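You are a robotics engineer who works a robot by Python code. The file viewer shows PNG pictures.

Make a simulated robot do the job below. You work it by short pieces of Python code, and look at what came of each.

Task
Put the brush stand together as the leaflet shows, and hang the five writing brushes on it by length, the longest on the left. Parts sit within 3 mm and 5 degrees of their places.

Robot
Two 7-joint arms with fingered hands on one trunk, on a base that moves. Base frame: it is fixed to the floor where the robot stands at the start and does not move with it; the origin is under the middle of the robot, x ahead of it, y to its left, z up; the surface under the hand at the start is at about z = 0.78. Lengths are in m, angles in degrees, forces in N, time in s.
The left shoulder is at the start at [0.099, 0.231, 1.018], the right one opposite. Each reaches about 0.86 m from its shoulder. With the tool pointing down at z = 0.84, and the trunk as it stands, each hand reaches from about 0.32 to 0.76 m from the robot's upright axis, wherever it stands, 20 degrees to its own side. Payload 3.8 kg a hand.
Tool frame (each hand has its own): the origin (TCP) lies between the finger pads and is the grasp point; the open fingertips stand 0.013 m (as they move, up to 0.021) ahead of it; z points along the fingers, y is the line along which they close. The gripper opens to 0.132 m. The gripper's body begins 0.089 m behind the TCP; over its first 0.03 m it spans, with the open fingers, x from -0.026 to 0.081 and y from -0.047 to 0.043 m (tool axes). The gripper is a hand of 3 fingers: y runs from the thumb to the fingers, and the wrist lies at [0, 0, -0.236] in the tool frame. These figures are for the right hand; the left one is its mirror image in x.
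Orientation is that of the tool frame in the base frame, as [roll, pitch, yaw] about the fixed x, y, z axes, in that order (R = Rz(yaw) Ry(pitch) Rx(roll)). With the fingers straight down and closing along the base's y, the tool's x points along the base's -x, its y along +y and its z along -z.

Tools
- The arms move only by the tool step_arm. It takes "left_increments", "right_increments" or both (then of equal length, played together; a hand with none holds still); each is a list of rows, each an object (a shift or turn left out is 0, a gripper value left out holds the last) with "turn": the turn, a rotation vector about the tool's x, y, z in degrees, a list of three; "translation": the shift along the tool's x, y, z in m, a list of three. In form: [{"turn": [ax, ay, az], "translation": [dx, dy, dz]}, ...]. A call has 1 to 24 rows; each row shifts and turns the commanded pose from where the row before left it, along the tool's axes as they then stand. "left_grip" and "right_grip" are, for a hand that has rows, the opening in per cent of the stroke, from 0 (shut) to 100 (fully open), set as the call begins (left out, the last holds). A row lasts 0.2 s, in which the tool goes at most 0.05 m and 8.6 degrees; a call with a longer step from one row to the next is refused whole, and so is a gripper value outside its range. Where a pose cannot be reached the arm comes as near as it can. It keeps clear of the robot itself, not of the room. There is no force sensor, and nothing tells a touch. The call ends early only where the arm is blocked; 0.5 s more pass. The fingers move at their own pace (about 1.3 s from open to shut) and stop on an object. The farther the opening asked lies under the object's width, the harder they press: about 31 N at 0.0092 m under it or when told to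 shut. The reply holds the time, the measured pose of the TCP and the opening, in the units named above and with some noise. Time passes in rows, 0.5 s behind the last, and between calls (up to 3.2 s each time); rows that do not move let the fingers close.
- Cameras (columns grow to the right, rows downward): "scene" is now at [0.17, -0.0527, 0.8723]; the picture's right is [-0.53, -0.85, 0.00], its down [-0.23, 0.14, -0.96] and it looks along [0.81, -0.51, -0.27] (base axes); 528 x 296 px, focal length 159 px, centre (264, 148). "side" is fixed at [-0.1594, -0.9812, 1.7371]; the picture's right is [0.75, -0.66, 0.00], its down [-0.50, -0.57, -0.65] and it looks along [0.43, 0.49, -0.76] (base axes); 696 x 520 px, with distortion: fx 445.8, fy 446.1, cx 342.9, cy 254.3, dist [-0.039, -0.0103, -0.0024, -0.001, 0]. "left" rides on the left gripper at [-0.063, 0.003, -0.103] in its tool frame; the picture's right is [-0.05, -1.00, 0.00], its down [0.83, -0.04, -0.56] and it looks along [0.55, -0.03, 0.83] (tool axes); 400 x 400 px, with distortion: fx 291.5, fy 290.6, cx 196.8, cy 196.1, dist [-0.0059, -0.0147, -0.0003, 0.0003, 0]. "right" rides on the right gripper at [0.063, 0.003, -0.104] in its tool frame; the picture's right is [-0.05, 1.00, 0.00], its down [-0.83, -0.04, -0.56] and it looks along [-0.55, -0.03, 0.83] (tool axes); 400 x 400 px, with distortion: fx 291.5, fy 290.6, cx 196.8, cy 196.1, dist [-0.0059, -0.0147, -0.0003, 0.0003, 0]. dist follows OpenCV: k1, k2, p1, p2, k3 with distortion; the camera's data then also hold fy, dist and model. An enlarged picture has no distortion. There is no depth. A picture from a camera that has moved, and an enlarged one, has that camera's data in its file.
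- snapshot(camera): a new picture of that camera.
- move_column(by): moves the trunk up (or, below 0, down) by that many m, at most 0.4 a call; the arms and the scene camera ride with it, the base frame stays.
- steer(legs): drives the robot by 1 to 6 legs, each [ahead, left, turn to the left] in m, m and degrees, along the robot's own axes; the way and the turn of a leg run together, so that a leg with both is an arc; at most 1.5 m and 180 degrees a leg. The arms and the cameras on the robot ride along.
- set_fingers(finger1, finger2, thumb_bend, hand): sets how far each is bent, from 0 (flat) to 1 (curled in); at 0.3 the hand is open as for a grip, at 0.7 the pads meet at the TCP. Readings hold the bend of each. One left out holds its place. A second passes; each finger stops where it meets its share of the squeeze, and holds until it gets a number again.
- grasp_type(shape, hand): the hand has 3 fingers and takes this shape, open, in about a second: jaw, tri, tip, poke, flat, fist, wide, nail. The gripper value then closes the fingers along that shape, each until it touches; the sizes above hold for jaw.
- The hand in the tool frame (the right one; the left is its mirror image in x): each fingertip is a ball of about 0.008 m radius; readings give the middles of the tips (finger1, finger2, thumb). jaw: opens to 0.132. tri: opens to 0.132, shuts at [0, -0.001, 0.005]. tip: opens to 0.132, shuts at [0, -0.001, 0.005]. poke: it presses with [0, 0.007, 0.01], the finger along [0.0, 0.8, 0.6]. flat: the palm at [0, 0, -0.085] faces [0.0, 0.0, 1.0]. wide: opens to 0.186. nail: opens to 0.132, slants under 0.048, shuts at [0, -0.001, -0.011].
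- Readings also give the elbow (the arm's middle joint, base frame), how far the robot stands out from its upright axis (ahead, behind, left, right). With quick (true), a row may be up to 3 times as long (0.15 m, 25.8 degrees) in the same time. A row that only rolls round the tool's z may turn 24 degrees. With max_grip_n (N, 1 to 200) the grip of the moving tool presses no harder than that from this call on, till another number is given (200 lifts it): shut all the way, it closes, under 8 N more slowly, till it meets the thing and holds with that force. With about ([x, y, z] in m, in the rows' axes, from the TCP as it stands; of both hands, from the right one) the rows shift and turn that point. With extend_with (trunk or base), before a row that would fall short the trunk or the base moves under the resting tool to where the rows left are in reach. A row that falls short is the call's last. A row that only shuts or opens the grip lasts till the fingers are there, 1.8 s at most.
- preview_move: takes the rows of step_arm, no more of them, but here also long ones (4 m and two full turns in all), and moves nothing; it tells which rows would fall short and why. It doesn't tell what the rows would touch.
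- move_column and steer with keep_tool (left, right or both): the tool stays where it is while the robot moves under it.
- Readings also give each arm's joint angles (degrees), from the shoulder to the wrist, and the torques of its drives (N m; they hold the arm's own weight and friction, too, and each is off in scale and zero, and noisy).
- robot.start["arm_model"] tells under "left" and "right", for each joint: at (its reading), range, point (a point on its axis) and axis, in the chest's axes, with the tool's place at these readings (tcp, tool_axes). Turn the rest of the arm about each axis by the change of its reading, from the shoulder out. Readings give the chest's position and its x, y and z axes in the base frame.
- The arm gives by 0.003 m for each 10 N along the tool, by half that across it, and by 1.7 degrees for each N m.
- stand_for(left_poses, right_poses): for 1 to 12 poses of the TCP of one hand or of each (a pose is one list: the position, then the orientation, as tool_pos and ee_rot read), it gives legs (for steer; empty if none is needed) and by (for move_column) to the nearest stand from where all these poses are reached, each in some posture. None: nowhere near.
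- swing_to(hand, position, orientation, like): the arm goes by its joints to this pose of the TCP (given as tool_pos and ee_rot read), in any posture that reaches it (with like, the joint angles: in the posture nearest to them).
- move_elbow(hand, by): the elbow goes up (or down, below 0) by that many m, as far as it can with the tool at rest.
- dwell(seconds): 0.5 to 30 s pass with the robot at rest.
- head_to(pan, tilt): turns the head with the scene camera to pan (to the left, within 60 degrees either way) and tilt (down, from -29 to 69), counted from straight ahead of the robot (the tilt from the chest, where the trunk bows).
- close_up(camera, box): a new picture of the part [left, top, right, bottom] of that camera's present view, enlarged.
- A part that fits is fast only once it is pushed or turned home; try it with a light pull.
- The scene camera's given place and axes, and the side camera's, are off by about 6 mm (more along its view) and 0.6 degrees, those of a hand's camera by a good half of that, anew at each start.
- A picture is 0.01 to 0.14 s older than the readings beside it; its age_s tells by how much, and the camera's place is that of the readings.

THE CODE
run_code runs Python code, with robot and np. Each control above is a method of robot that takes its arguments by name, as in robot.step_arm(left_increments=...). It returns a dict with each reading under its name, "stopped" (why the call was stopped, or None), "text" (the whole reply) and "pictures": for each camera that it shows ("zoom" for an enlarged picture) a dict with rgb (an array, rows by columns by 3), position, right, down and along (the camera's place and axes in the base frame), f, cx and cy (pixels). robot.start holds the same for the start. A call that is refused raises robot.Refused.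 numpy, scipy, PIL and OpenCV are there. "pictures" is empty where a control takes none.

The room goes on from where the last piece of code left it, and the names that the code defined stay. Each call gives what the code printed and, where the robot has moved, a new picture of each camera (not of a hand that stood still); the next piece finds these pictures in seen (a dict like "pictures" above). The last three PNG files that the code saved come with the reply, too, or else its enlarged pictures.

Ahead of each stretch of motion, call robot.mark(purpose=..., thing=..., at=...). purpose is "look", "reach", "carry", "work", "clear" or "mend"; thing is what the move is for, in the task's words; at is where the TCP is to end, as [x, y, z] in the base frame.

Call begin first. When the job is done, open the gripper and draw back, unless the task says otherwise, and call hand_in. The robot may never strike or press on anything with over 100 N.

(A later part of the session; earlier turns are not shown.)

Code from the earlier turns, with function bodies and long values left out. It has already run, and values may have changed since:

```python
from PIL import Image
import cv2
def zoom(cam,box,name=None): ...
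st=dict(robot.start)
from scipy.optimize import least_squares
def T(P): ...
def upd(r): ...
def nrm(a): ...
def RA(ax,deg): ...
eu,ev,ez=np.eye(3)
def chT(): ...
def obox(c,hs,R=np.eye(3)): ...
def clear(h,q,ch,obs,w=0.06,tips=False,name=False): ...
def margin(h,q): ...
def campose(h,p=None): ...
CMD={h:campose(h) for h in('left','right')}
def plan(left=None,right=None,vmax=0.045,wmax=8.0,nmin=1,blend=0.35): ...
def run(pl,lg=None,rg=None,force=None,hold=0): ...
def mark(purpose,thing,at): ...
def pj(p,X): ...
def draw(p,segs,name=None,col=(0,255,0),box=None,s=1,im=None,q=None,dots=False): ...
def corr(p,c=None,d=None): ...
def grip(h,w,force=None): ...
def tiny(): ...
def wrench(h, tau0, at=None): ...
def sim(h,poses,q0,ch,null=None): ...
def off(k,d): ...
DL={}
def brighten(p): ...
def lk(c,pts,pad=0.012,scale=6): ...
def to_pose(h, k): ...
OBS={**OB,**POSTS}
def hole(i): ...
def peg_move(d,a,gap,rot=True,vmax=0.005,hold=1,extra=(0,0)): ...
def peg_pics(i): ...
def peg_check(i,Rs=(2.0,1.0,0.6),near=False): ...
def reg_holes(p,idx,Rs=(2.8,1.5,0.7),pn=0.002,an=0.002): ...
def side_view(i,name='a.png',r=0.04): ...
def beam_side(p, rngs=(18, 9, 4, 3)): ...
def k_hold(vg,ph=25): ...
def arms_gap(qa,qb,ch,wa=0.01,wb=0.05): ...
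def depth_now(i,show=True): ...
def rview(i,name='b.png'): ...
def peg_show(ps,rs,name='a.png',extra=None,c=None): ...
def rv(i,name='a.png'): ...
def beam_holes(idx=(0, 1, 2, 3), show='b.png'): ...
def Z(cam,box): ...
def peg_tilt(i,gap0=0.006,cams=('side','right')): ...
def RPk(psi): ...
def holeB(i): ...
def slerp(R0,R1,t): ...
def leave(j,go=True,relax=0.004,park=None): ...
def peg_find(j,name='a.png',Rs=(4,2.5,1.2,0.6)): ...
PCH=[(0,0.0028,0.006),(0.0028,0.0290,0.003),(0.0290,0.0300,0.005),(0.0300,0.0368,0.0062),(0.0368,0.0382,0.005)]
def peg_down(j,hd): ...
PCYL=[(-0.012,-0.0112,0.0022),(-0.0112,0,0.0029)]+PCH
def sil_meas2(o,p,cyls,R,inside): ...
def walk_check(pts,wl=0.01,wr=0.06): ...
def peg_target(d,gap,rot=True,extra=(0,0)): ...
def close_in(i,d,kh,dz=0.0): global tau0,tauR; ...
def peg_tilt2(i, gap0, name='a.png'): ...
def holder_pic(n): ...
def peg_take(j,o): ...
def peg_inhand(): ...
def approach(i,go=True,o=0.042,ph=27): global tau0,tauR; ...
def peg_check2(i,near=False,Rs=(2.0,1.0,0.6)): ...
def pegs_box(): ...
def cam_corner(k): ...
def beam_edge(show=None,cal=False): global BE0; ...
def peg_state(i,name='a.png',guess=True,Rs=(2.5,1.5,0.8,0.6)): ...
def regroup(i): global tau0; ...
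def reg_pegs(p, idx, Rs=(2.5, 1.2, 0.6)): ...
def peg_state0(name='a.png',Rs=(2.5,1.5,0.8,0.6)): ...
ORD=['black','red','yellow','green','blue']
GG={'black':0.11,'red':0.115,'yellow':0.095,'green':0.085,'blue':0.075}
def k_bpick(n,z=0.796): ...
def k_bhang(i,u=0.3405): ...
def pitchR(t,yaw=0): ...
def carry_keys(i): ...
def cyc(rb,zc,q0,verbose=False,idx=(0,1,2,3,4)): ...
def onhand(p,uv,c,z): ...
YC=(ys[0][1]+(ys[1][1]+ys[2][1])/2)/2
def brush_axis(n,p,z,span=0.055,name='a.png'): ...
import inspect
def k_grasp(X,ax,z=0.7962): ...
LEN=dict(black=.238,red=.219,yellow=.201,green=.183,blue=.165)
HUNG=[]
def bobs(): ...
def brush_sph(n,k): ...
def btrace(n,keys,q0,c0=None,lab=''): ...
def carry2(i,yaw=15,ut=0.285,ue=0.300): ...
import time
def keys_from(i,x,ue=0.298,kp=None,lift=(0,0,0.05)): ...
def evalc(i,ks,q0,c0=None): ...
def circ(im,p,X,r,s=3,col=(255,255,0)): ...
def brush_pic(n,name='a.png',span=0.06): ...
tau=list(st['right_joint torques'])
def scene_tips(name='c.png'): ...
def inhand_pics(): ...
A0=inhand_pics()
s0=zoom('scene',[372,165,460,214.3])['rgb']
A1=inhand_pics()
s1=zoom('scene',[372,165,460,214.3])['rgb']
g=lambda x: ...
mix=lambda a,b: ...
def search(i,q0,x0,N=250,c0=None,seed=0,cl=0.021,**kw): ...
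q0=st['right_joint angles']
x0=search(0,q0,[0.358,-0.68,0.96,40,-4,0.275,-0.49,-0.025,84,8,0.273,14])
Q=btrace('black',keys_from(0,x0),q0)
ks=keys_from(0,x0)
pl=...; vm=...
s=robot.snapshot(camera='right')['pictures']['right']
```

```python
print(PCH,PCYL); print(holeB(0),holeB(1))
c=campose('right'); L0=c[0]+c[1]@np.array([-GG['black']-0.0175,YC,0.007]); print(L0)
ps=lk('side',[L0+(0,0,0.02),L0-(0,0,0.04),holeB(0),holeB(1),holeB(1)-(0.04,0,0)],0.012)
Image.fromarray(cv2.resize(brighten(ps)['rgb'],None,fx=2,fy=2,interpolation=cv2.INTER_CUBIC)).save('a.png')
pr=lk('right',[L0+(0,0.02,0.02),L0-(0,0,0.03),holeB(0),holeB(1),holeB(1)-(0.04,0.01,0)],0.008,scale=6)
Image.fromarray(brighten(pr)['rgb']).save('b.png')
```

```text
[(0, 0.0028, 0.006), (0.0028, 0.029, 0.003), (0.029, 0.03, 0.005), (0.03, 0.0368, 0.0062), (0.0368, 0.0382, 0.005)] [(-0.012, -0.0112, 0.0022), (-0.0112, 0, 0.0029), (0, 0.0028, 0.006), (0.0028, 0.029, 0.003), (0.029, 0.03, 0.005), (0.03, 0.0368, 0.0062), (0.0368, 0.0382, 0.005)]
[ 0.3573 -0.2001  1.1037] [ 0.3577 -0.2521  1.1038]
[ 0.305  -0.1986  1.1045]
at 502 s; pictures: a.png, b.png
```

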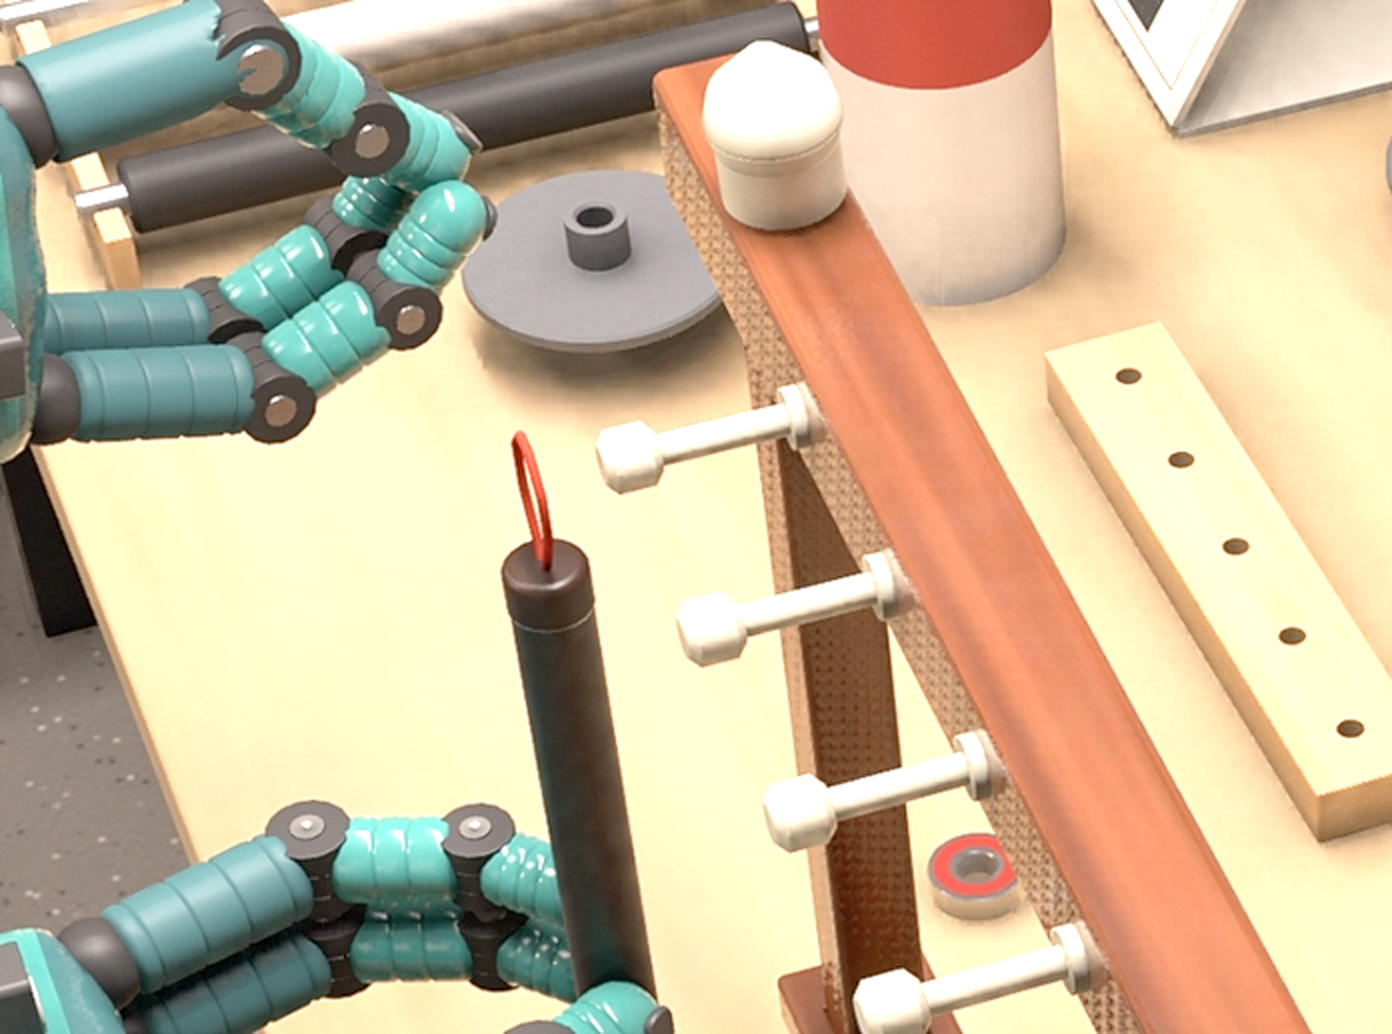

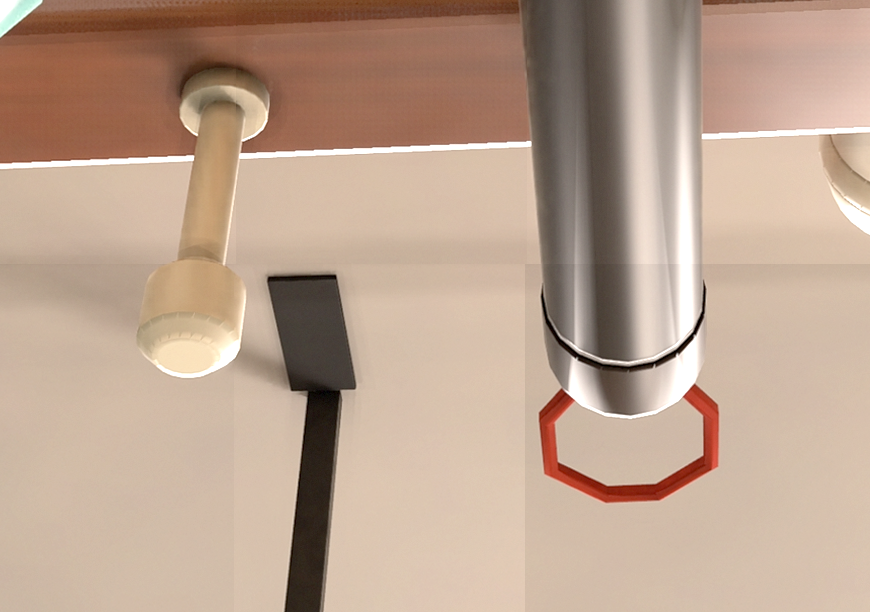

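```python
LOOP=np.array([(1.5,0),(9.2,12.5),(9.2,20.5),(3.7,27.5),(-3.7,27.5),(-9.2,20.5),(-9.2,12.5),(-1.5,0)])*0.001-(0,0.0175)
def loop3(C,up,yaw):
    y=RA(up,yaw)@nrm(ev-up*(ev@up)); return C+np.outer(LOOP[:,0],y)+np.outer(LOOP[:,1],up)
def redpix(p,C,thr=2.3):
    im=p['rgb'].astype(float); m=(im[...,0]+3>thr*(im[...,1]+3))&(im[...,0]>45)
    yy,xx=np.nonzero(m); uv=np.c_[xx,yy].astype(float); c0=np.ravel(pj(p,C)); sc=p['f']/np.linalg.norm(T(corr(p)['position'])-C)/1000
    uv=uv[np.linalg.norm(uv-c0,axis=1)<19*sc]; return uv[::max(1,len(uv)//600)],sc
def segd(uv,P):
    a,b=P[:-1],P[1:]; d=b-a; t=np.clip(((uv[:,None]-a)*d).sum(2)/(d*d).sum(1),0,1); return np.linalg.norm(uv[:,None]-a-t[...,None]*d,axis=2).min(1)
def fit_loop(ps,C0,up,yaw0=0,thr=2.3):
    x=np.zeros(4); D=[redpix(p,C0,thr) for p in ps]
    for fs in(3,1,0.6):
        def f(x):
            L=loop3(C0+x[:3]/1000,up,yaw0+x[3]); r=[]
            for p,(uv,sc) in zip(ps,D):
                if len(uv)>10:
                    d=segd(uv,pj(p,L))/sc; r.append(np.sqrt(np.log1p((d/fs)**2))*fs/np.sqrt(len(uv))*10)
            return np.concatenate(r+[x[:3]*0.03,[x[3]*0.01]])
        x=least_squares(f,x).x
    C=C0+x[:3]/1000; L=loop3(C,up,yaw0+x[3]); print('  loop',C.round(4),'yaw %.1f'%(yaw0+x[3]),[(len(uv),round(float(np.median(segd(uv,pj(p,L))/sc)),2)) for p,(uv,sc) in zip(ps,D) if len(uv)])
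    return C,yaw0+x[3],L
def show_loop(ps,L,i,name='a.png'):
    ims=[]
    for p in ps:
        hd=[holeB(i)-eu*d+0.0062*(ev*np.cos(t)+ez*np.sin(t)) for d in(0.030,0.0368) for t in np.linspace(0,2*np.pi,17)]
        P=np.vstack([L,hd,holeB(i),L.mean(0)-(0,0,0.03)]+[holeB(j)-eu*0.04 for j in(i-1,i+1) if 0<=j<5 and p['cam']=='right']); uv=pj(p,P); H,W=p['rgb'].shape[:2]
        l,t=np.maximum(uv.min(0)-25,0); r,b=np.minimum(uv.max(0)+25,(W,H)); s=560/(b-t)
        segs=list(zip(L[:-1],L[1:]))+list(zip(hd[:16],hd[1:17]))+list(zip(hd[17:-1],hd[18:]))+[(holeB(j),holeB(j)-eu*0.06) for j in range(5)]
        im=draw(brighten(p),segs,box=(l,t,r,b),s=s,dots=True,col=(0,160,255)); ims.append(cv2.copyMakeBorder(im,0,max(0,570-im.shape[0]),0,0,cv2.BORDER_CONSTANT)[:570])
    Image.fromarray(np.hstack(ims)).save(name)
def meas_loop(i,Lh=None,name='a.png',idx=None,thr=2.3):
    n=ORD[i]; c=campose('right'); Lh=np.array([-GG[n]-0.0175,YC,0.008]) if Lh is None else Lh; L0=c[0]+c[1]@Lh
    nb=[j for j in(i-1,i+1) if 0<=j<5]
    ps=lk('side',[L0+(0,0,0.02),L0-(0,0,0.04),holeB(i)]+[holeB(j)-(d,0,0) for j in nb for d in(0,0.04)],0.010)
    pr=lk('right',[L0+(0,0.02,0.02),L0+(0,-0.02,0.02),L0-(0,0,0.03),holeB(i)]+[holeB(j)-(d,0,0) for j in nb for d in(0,0.04)],0.010,scale=6)
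    reg_pegs(ps,[i]+nb); reg_pegs(pr,idx or nb)
    C,yaw,L=fit_loop([ps,pr],L0,-c[1][:,0],thr=thr); show_loop([ps,pr],L,i,name)
    print('  loop from peg (u from face, v, z) mm',((C-holeB(i))*1000).round(1),' in hand',((C-c[0])@c[1]*1000).round(1)); return C,yaw,c,(ps,pr)
print([hole(j)-holeB(j) for j in range(5)])
C,yaw,c,PP=meas_loop(0)
```

```text
[array([0., 0., 0.]), array([0., 0., 0.]), array([0., 0., 0.]), array([0., 0., 0.]), array([0., 0., 0.])]
  cam on pegs 246 [0.7 0.3 0.5] [-0.06  0.   -0.27]
  cam on pegs 69 [ 0.1 -2.4 -0.7] [-0.03  0.15  0.13]
  loop [ 0.3051 -0.2001  1.1018] yaw 0.1 [(534, 0.4), (647, 0.48)]
  loop from peg (u from face, v, z) mm [-52.3   0.   -1.8]  in hand [-124.8    0.1    7.1]
at 502 s; pictures: a.png
```

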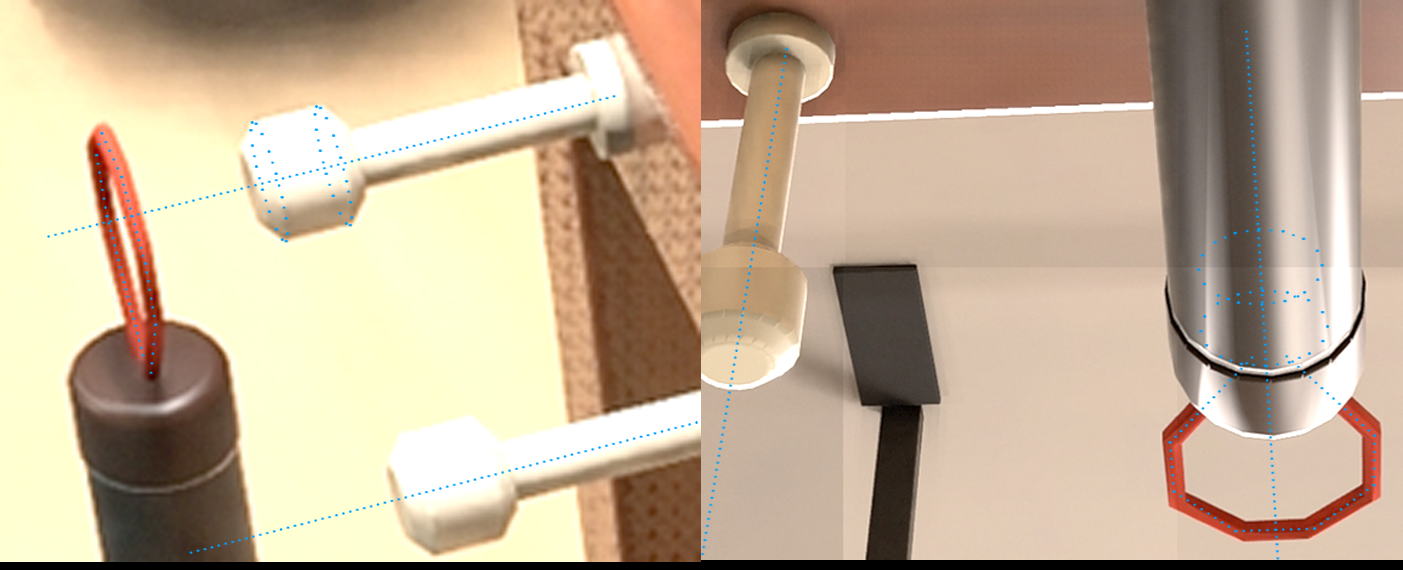

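```python
def tip_view(i,C,c,name='b.png'):
    n=ORD[i]; tip=C+c[1][:,0]*(LEN[n]+0.0175)
    pz=lk('side',[C,tip,tip+(0.03,0,0)],0.015,scale=6)
    segs=[(C,tip),(C-ez*0.0175+eu*0.008,C-ez*(LEN[n]+0.0175)+eu*0.008),(C-ez*0.0175-eu*0.008,C-ez*(LEN[n]+0.0175)-eu*0.008)]
    im=draw(brighten(pz),segs,s=1.6,dots=True,col=(0,160,255)); Image.fromarray(im).save(name); return pz
pz=tip_view(0,C,c); print(pz['rgb'].shape)
```

```text
(517, 696, 3)
at 502 s; pictures: b.png
```

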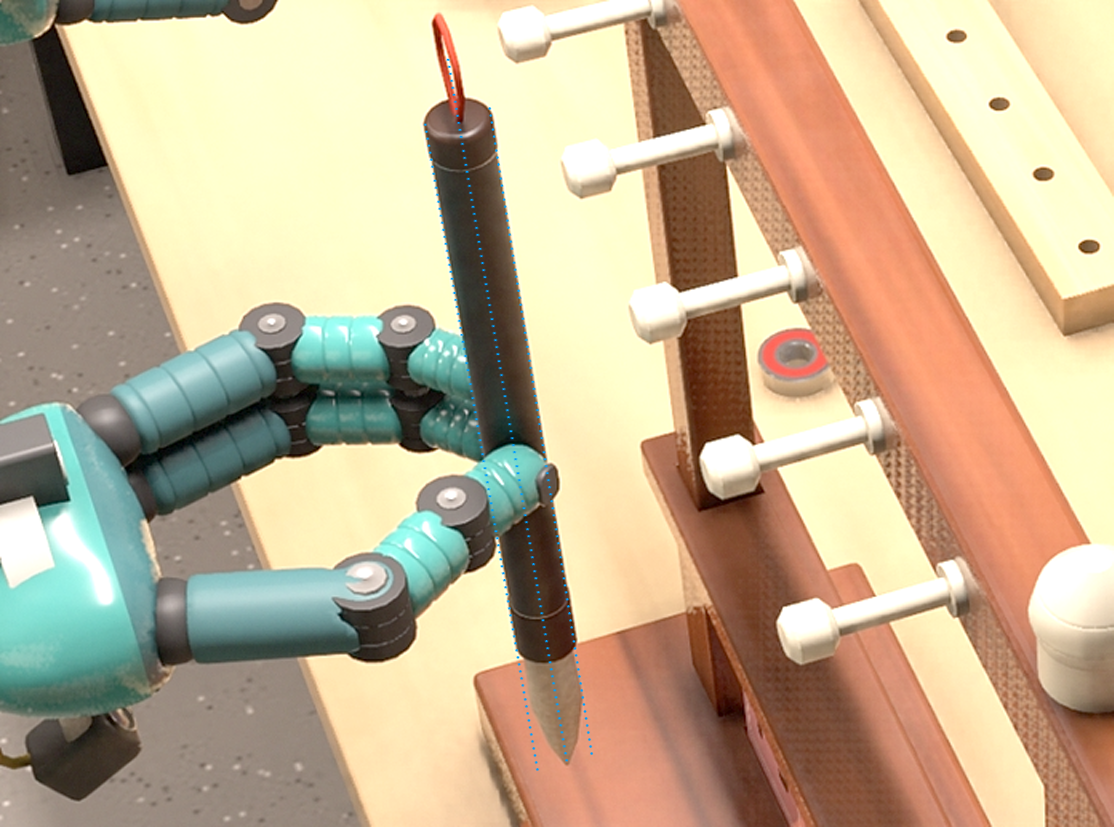

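```python
def loop_to(i,C,d,dz=0.0005,dv=0.0):
    return holeB(i)+np.array([-d,dv,dz])-C
mv=loop_to(0,C,0.042); print(mv)
run(plan(right=[off(CMD['right'],mv)],vmax=0.008),hold=1)
Lh=(C-c[0])@c[1]
C,yaw,c,PP=meas_loop(0,Lh)
```

```text
[ 0.0103 -0.      0.0023]
right at [ 0.308  -0.1995  0.9807] err [-0.3  0.7  1.9] [ 0.02 -0.08  0.17] w 0.0114 q [ 116    5  -73   84  -10 -103   -2] elb [ 0.114 -0.496  0.966]
  cam on pegs 241 [1.1 0.2 1.5] [-0.09  0.01 -0.43]
  cam on pegs 71 [ 0.6 -2.6 -2.2] [-0.04  0.29  0.23]
  loop [ 0.3154 -0.1994  1.1042] yaw 0.4 [(529, 0.4), (646, 0.47)]
  loop from peg (u from face, v, z) mm [-42.    0.8   0.5]  in hand [-123.4    0.1    7.5]
at 503 s; pictures: scene, right, side, a.png
```

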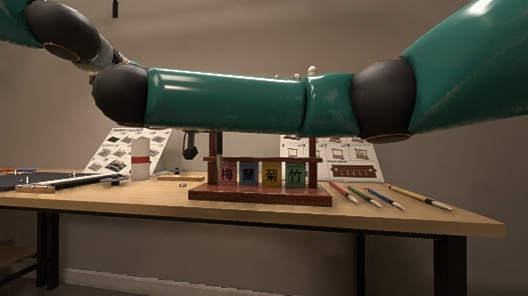

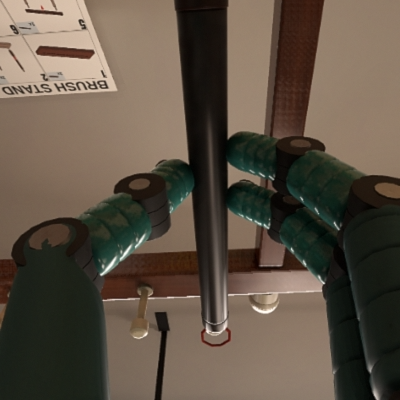

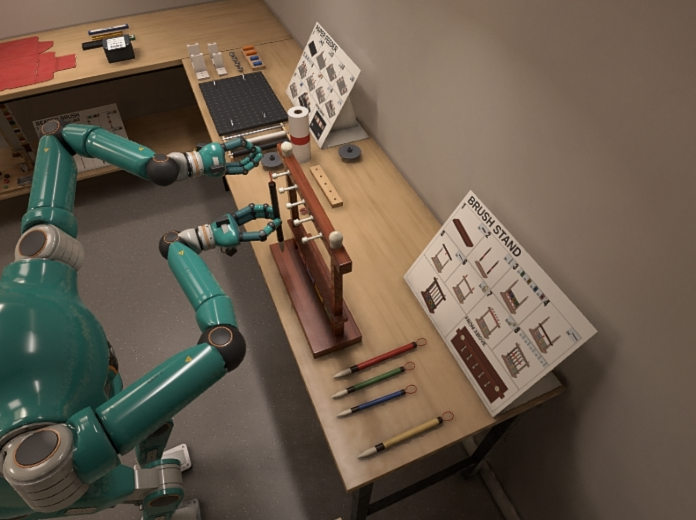

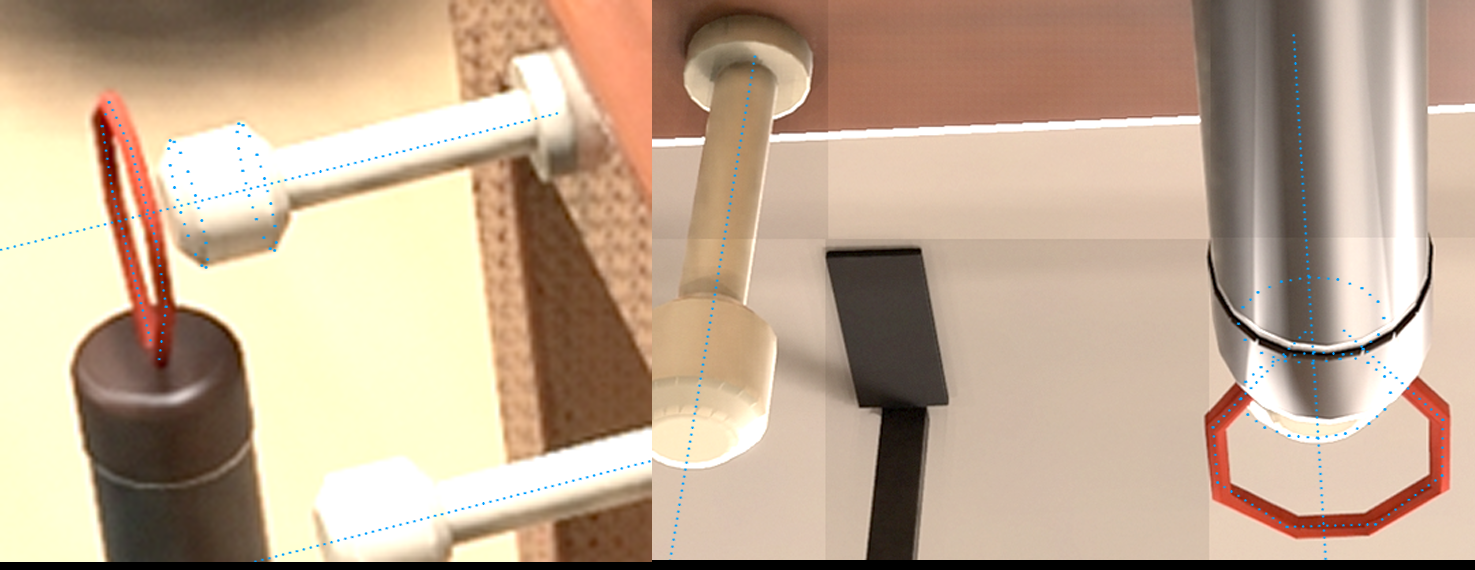

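```python
DS0=np.array([0.0006,0.0004,-0.0006,-0.0004,-0.0001,-0.0006])
def thread(i,C,dv=0.0,d=0.0185,dz=-0.0058):
    m=loop_to(i,C,d,dv=dv); k0=CMD['right']; lat=np.array([0,m[1],m[2]]); d0=(holeB(i)-C)[0]
    ks=[off(k0,lat+eu*max(d0-0.040,0.002)),off(k0,lat+eu*(d0-0.023)),off(k0,loop_to(i,C,d,dz,dv))]
    run(plan(right=ks,vmax=0.006),hold=1)
thread(0,C,dv=-0.0004)
Lh=(C-c[0])@c[1]; DL['side']=DS0.copy()
C,yaw,c,PP=meas_loop(0,Lh)
pz=tip_view(0,C,c)
```

```text
right at [ 0.3303 -0.2006  0.9746] err [-1.4  0.7  2. ] [ 0.08 -0.15  0.3 ] w 0.0114 q [116   5 -73  80 -10 -99  -2] elb [ 0.115 -0.501  0.972]
  cam on pegs 268 [-0.1  0.1  0.9] [-0.06  0.04 -0.27]
  cam on pegs 77 [ 1.1 -3.1 -2.3] [-0.07  0.43  0.33]
  loop [ 0.3385 -0.2007  1.0991] yaw 0.7 [(444, 0.4), (656, 0.46)]
  loop from peg (u from face, v, z) mm [-18.9  -0.6  -4.6]  in hand [-124.5    0.     8.5]
at 504 s; pictures: scene, right, side, a.png, b.png
```

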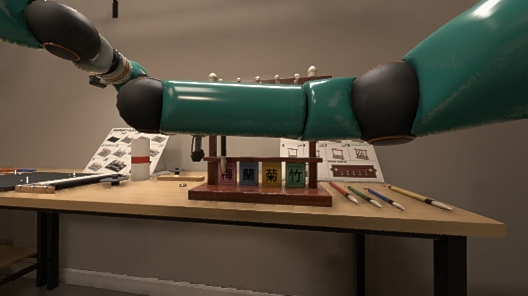

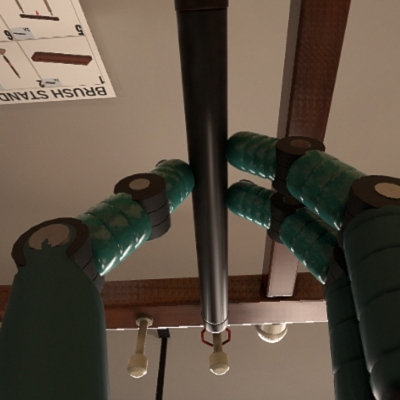

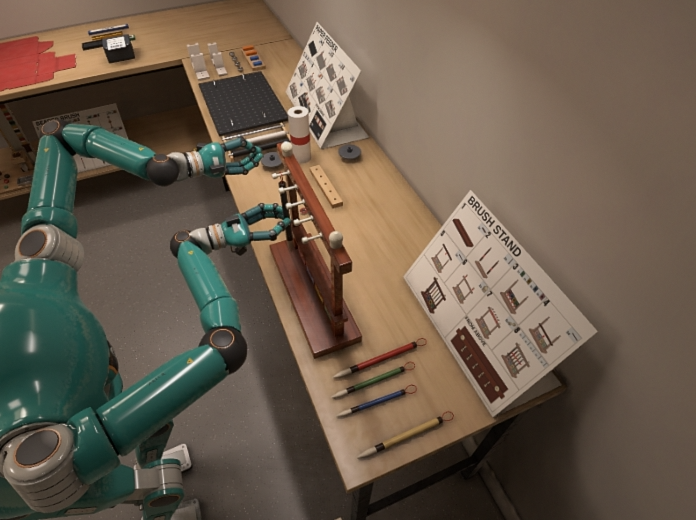

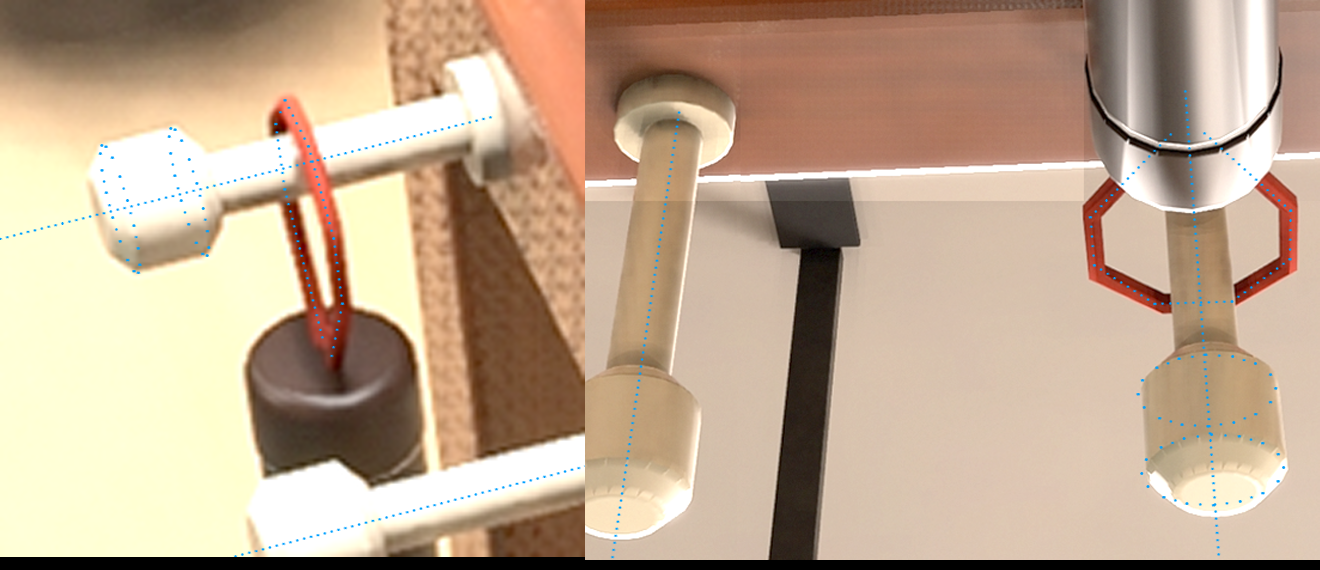

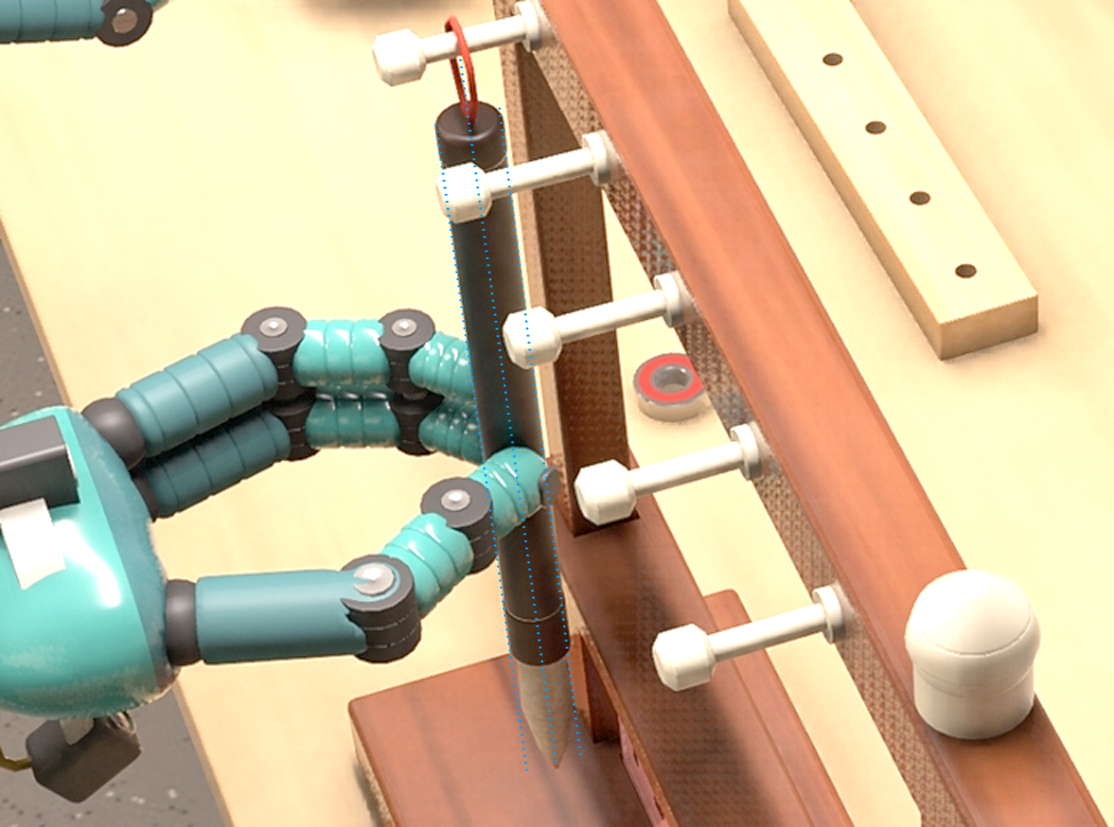

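```python
GG.update(red=0.100,yellow=0.090,green=0.080,blue=0.072)
def hung_box(i): n=ORD[i]; return obox((0.339,holeB(i)[1],1.08-LEN[n]/2),(0.009,0.009,LEN[n]/2))
def k_pre(n,z=0.828): k=k_bpick(n,z); return (k[0]+(0,0.0005,0),k[1])
def ret_keys(k0,n,x):
    kb=off(k0,(-0.030,0,0)); kp=k_pre(n); ks=[kb]
    if k0[0][1]>-0.33: ks.append((np.array([x[10],k0[0][1]-0.07,k0[0][2]]),pitchR(90,x[11])))
    return ks+[(np.array([x[5],x[6],x[7]]),pitchR(x[8],x[9])),(np.array(x[0:3]),pitchR(x[3],x[4])),off(kp,(0,x[12],0.035)),kp]
def eval_ret(ks,q0,obs,c0=None):
    old=CMD['right']; CMD['right']=c0 or old; pl=plan(right=ks)['right']; CMD['right']=old
    ch=chT(); Q,e=sim('right',pl,q0,ch); cs=[clear('right',q,ch,obs,0.028,tips=True,name=True) for q in Q]
    return cs,min(margin('right',q) for q in Q),np.abs(np.diff(np.vstack([q0,Q]),axis=0)).max(),len(pl),Q
def search_ret(k0,n,q0,x0,N=200,seed=0):
    rng=np.random.default_rng(seed); sd=np.array([.012,.012,.010,5,4,.005,.012,.008,3,4,.004,3,.004]); obs={k:v for k,v in OBS.items() if not k.startswith('hung')}
    def cost(x):
        if x[8]>90 or x[10]>0.298: return 1e9
        cs,mg,jump,nr,Q=eval_ret(ret_keys(k0,n,x),q0,obs,k0); d=np.array([c[0] for c in cs[3:]])
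        return (np.maximum(0,0.024-d)*1000).max()*0.5+(np.maximum(0,0.024-d)*1000).sum()*0.1+max(0,3.5-mg)*1.5+max(0,jump-16)*0.3+nr*0.25+0.02*abs(x[9])+0.02*abs(x[4])+0.004*np.abs(np.diff(Q,axis=0)).sum()
    x=np.array(x0,float); c=cost(x); t0=time.time()
    for it in range(N):
        y=x+sd*rng.normal(size=len(x))*(rng.random(len(x))<0.4); cy=cost(y)
        if cy<c: x,c=y,cy
        if time.time()-t0>45: break
    cs,mg,jump,nr,Q=eval_ret(ret_keys(k0,n,x),q0,OBS,k0); print(it,np.round(x,3).tolist(),round(c,2),'margin',round(mg),'jump',round(jump),nr,[(round(c[0]*1000),c[1][:7]) for c in cs]); print(Q[[len(Q)//2,-1]].round()); return x
OBS['hung0']=hung_box(0)
xr=search_ret(CMD['right'],'red',st['right_joint angles'],[0.385,-0.60,0.90,35,0,0.285,-0.48,0.955,80,4,0.285,10,-0.01])
tiny()
```

```text
199 [0.478, -0.578, 0.91, 26.287, -0.241, 0.267, -0.488, 1.02, 66.323, 12.171, 0.298, 1.173, -0.019] 11.29 margin 5 jump 16 19 [(11, 'hung0'), (18, 'hung0'), (49, 'hung0'), (89, 'hung0'), (84, 'postR'), (70, 'postR'), (69, 'postR'), (61, 'postR'), (40, 'postR'), (26, 'postR'), (24, 'postR'), (31, 'stand_b'), (26, 'stand_b'), (29, 'stand_b'), (30, 'stand_b'), (33, 'stand_b'), (34, 'stand_b'), (24, 'stand_b'), (17, 'lying')]
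[[ 99.  59. -37. 120.  48. -95. -29.]
 [119.  28. -48.  24.  65. -99. -72.]]
at 504 s; pictures: z.png
```

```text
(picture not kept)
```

```python
GG['red']=0.108
run(plan(right=[off(CMD['right'],(0.0003,0.0004,-0.0016))]))
mark('clear','black brush',campose('right')[0]-eu*0.03)
grip('right',0.027)
k0=CMD['right']; HUNG.append(0)
C,yaw,c,PP=meas_loop(0,Lh,idx=[0,1])
pz=tip_view(0,C,c)
src=inspect.getsource(search_ret).replace("x[10]>0.298","x[10]>0.298 or x[0]>0.42 or x[7]>0.99"); exec(src)
xr=search_ret(CMD['right'],'red',st['right_joint angles'],[0.40,-0.605,0.90,30,0,0.28,-0.49,0.98,72,8,0.295,4,-0.015])
```

```text
right at [ 0.3313 -0.2023  0.9727] err [-0.8 -1.4  1.7] [ 0.14 -0.09  0.27] w 0.0114 q [116   5 -73  80 -10 -99  -2] elb [ 0.112 -0.5    0.969]
right at [ 0.3288 -0.2013  0.9719] err [-3.3 -0.4  1. ] [-0.01 -0.18  0.15] w 0.0257 q [116   5 -74  80 -11 -99  -2] elb [ 0.112 -0.5    0.969]
   tips [[0.012, 0.0207, 0.0049], [-0.0118, 0.0216, 0.0051], [-0.0004, -0.0228, 0.0049]]
  cam on pegs 257 [-0.6 -0.3  1.8] [-0.06  0.09 -0.42]
  cam on pegs 153 [ 3.4 -3.1  0.2] [-0.03  0.58  0.49]
  loop [ 0.3402 -0.2003  1.098 ] yaw 0.3 [(438, 0.4), (618, 0.43)]
  loop from peg (u from face, v, z) mm [-17.1  -0.2  -5.7]  in hand [-126.     1.    11.8]
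199 [0.418, -0.565, 0.936, 30.718, -0.13, 0.26, -0.46, 0.981, 65.604, 9.118, 0.297, 1.985, -0.043] 10.82 margin 4 jump 16 18 [(11, 'hung0'), (19, 'hung0'), (49, 'hung0'), (86, 'stand_l'), (88, 'postR'), (77, 'postR'), (72, 'postR'), (55, 'postR'), (25, 'postR'), (27, 'postR'), (28, 'postR'), (29, 'stand_b'), (29, 'stand_b'), (35, 'stand_b'), (43, 'stand_b'), (46, 'lying'), (26, 'lying'), (17, 'lying')]
[[ 100.   55.  -38.  113.   49.  -99.  -29.]
 [ 115.   31.  -47.   33.   65. -102.  -68.]]
at 506 s; pictures: scene, right, side, a.png, b.png
```

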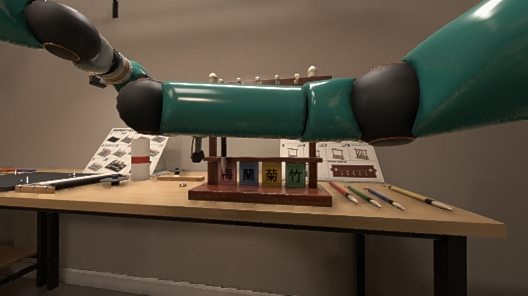

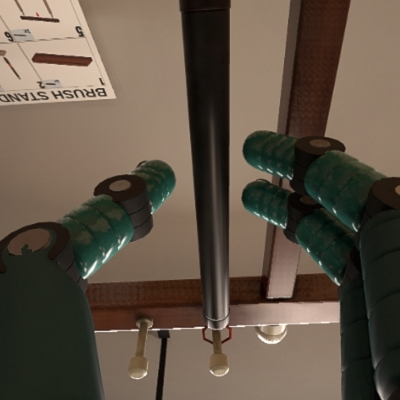

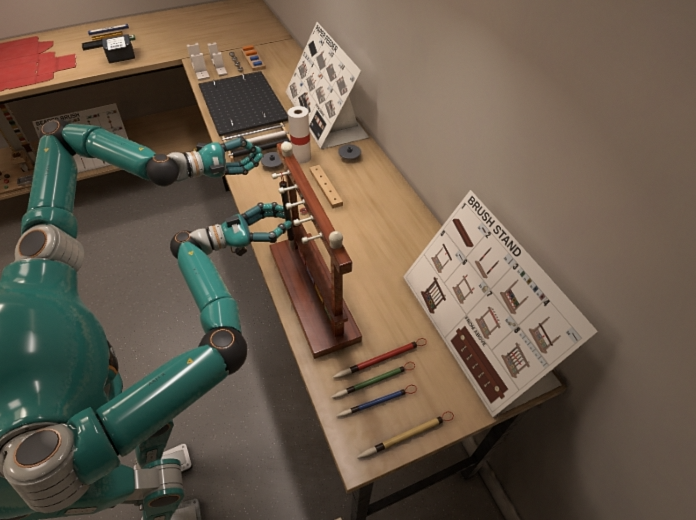

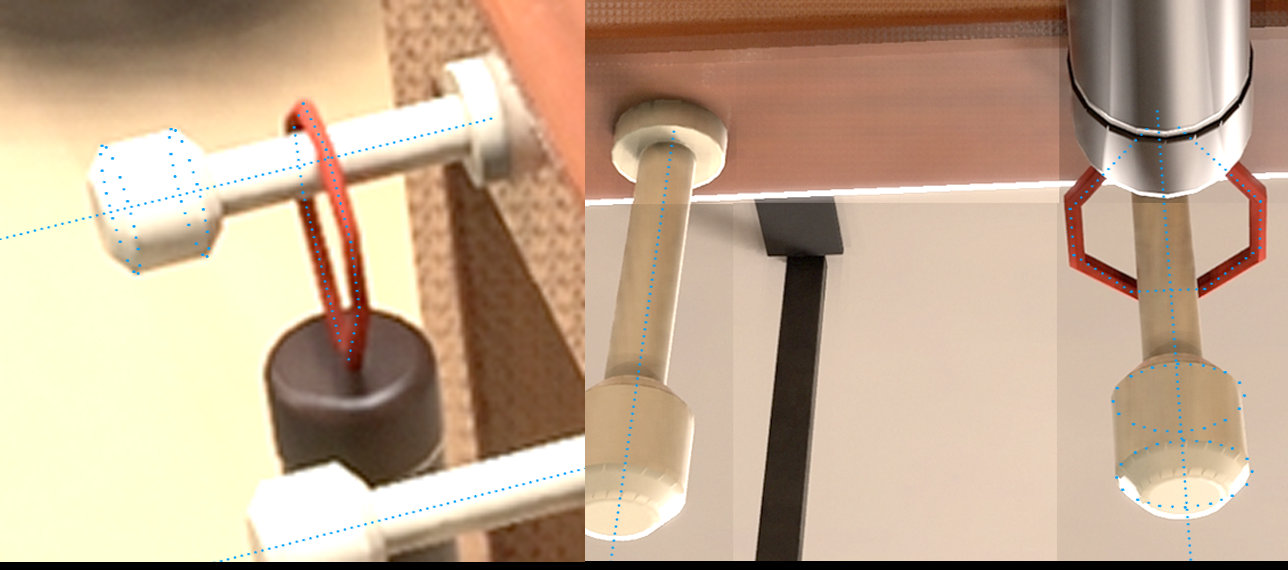

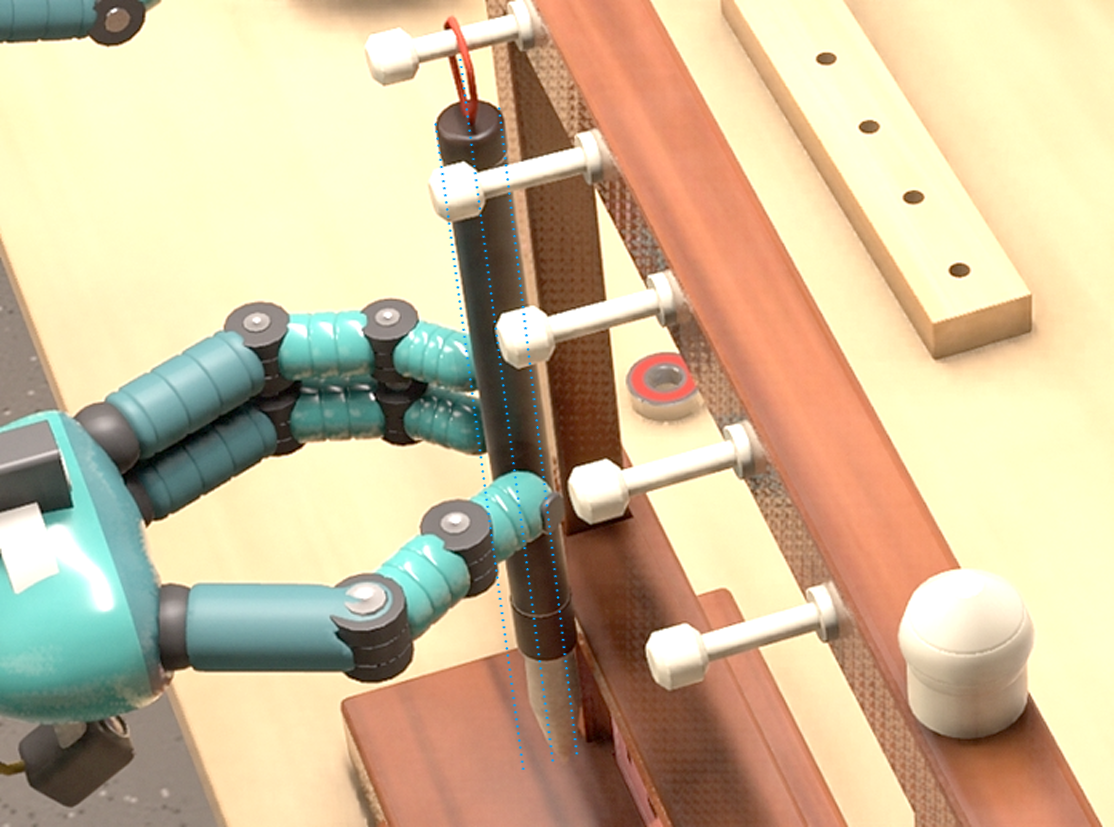

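```python
for x in ([0.405,-0.605,0.925,28,0,0.27,-0.50,0.98,66,9,0.295,3,-0.03],[0.41,-0.60,0.93,28,0,0.268,-0.485,0.98,65,9,0.295,3,-0.035],[0.41,-0.61,0.92,25,0,0.275,-0.51,0.98,62,9,0.292,3,-0.025]):
    cs,mg,jump,nr,Q=eval_ret(ret_keys(CMD['right'],'red',x),st['right_joint angles'],OBS); print(round(mg),round(jump),nr,[(round(c[0]*1000),c[1][:7]) for c in cs],Q[:,3].max().round(),Q[:,5].min().round())
tiny()
```

```text
6 19 19 [(11, 'hung0'), (19, 'hung0'), (48, 'hung0'), (84, 'stand_l'), (85, 'postR'), (69, 'postR'), (69, 'postR'), (65, 'postR'), (56, 'postR'), (52, 'postR'), (60, 'postR'), (61, 'stand_b'), (67, 'stand_b'), (58, 'stand_b'), (49, 'stand_b'), (42, 'stand_b'), (44, 'stand_b'), (27, 'lying'), (17, 'lying')] 138.0 -109.0
6 19 18 [(11, 'hung0'), (20, 'hung0'), (52, 'hung0'), (85, 'stand_l'), (82, 'postR'), (70, 'postR'), (70, 'postR'), (58, 'postR'), (45, 'postR'), (48, 'postR'), (52, 'postR'), (58, 'stand_b'), (55, 'stand_b'), (48, 'stand_b'), (44, 'stand_b'), (47, 'stand_b'), (27, 'lying'), (17, 'lying')] 136.0 -109.0
6 20 18 [(11, 'hung0'), (21, 'hung0'), (53, 'hung0'), (85, 'stand_l'), (80, 'postR'), (66, 'postR'), (68, 'postR'), (60, 'postR'), (55, 'postR'), (57, 'postR'), (61, 'postR'), (64, 'stand_b'), (64, 'stand_b'), (54, 'stand_b'), (42, 'stand_b'), (40, 'stand_b'), (28, 'stand_b'), (17, 'lying')] 136.0 -109.0
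at 506 s; pictures: z.png
```

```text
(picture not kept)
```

```python
XR=[0.405,-0.605,0.925,28,0,0.27,-0.50,0.98,66,9,0.295,3,-0.03]
def fit_rows(ks,nmax=23,v0=0.036):
    for vm in np.arange(v0,0.0451,0.001):
        pl=plan(right=ks,vmax=vm,wmax=vm*178)
        if len(pl['right'])<=nmax: break
    return pl
ks=ret_keys(CMD['right'],'red',XR); mark('reach','red brush',k_bpick('red')[0])
run(fit_rows(ks,21),hold=1)
DL.pop('right',None); DL['side']=DS0.copy()
p,z,c=brush_pic('red'); X,ax,r=brush_axis('red',p,z)
print('axis in tool',(X-c[0])@c[1],ax@c[1])
```

```text
right at [ 0.428  -0.5505  0.8282] err [-0.  -0.4  0.2] [0.13 0.05 0.2 ] w 0.0262 q [ 116   32  -50   32   68 -101  -68] elb [ 0.146 -0.643  1.022]
axis v -0.5491 yaw 0.99 r 7.20
axis in tool [-0.0001  0.0013  0.0417] [-0.9999 -0.0105 -0.0009]
at 511 s; pictures: scene, right, side, a.png
```

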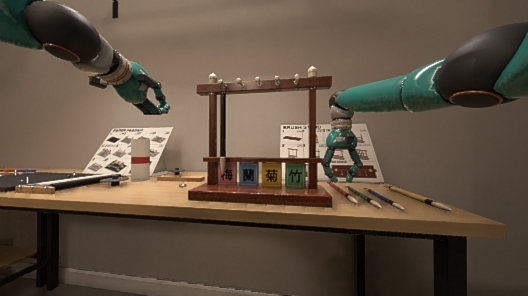

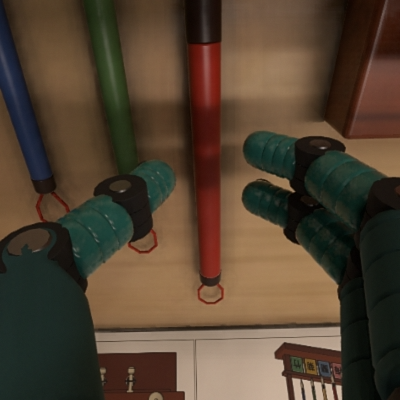

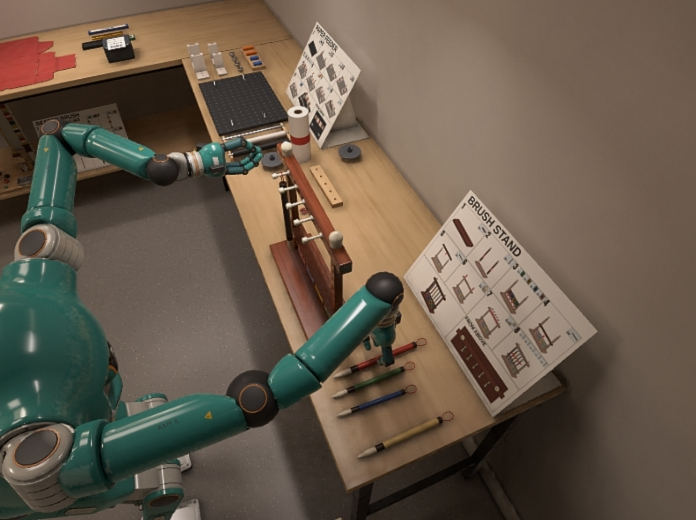

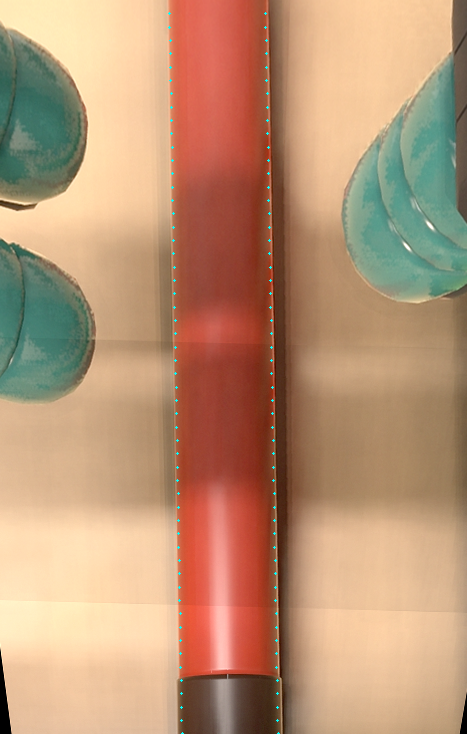

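```python
def descend(n,X,ax,zc=0.7917):
    global tau
    kg=k_grasp(X,ax,0.7945); cmd=to_pose('right',kg); cmd=(np.r_[cmd[0][:2],zc],cmd[1]); tau=list(st['right_joint torques'])
    run(plan(right=[cmd],vmax=0.014),hold=1)
    print(wrench('right',tau), campose('right')[0]-kg[0], st['right_fingertips'])
    p,z,c=brush_pic(n); X2,ax2,r2=brush_axis(n,p,z,span=0.045)
    print('axis in tool',(X2-c[0])@c[1],ax2@c[1]); scene_tips(); return X2,ax2,c
X2,ax2,c=descend('red',X,ax)
```

```text
right at [ 0.4276 -0.5505  0.7949] err [-0.5 -0.2  3.2] [ 0.27 -0.    0.23] w 0.0264 q [113  31 -50  33  67 -98 -67] elb [ 0.145 -0.647  1.003]
(array([-0.7,  0.3,  3.8]), array([-0.06, -0.05, -0.12])) [-0.0004  0.0002  0.0004] [[0.012, 0.0207, 0.0049], [-0.0118, 0.0216, 0.0051], [0.0002, -0.0229, 0.004]]
axis v -0.5483 yaw 0.99 r 7.50
axis in tool [-0.0004  0.0022  0.0084] [-1.     -0.0005  0.001 ]
at 512 s; pictures: scene, right, side, a.png, c.png
```

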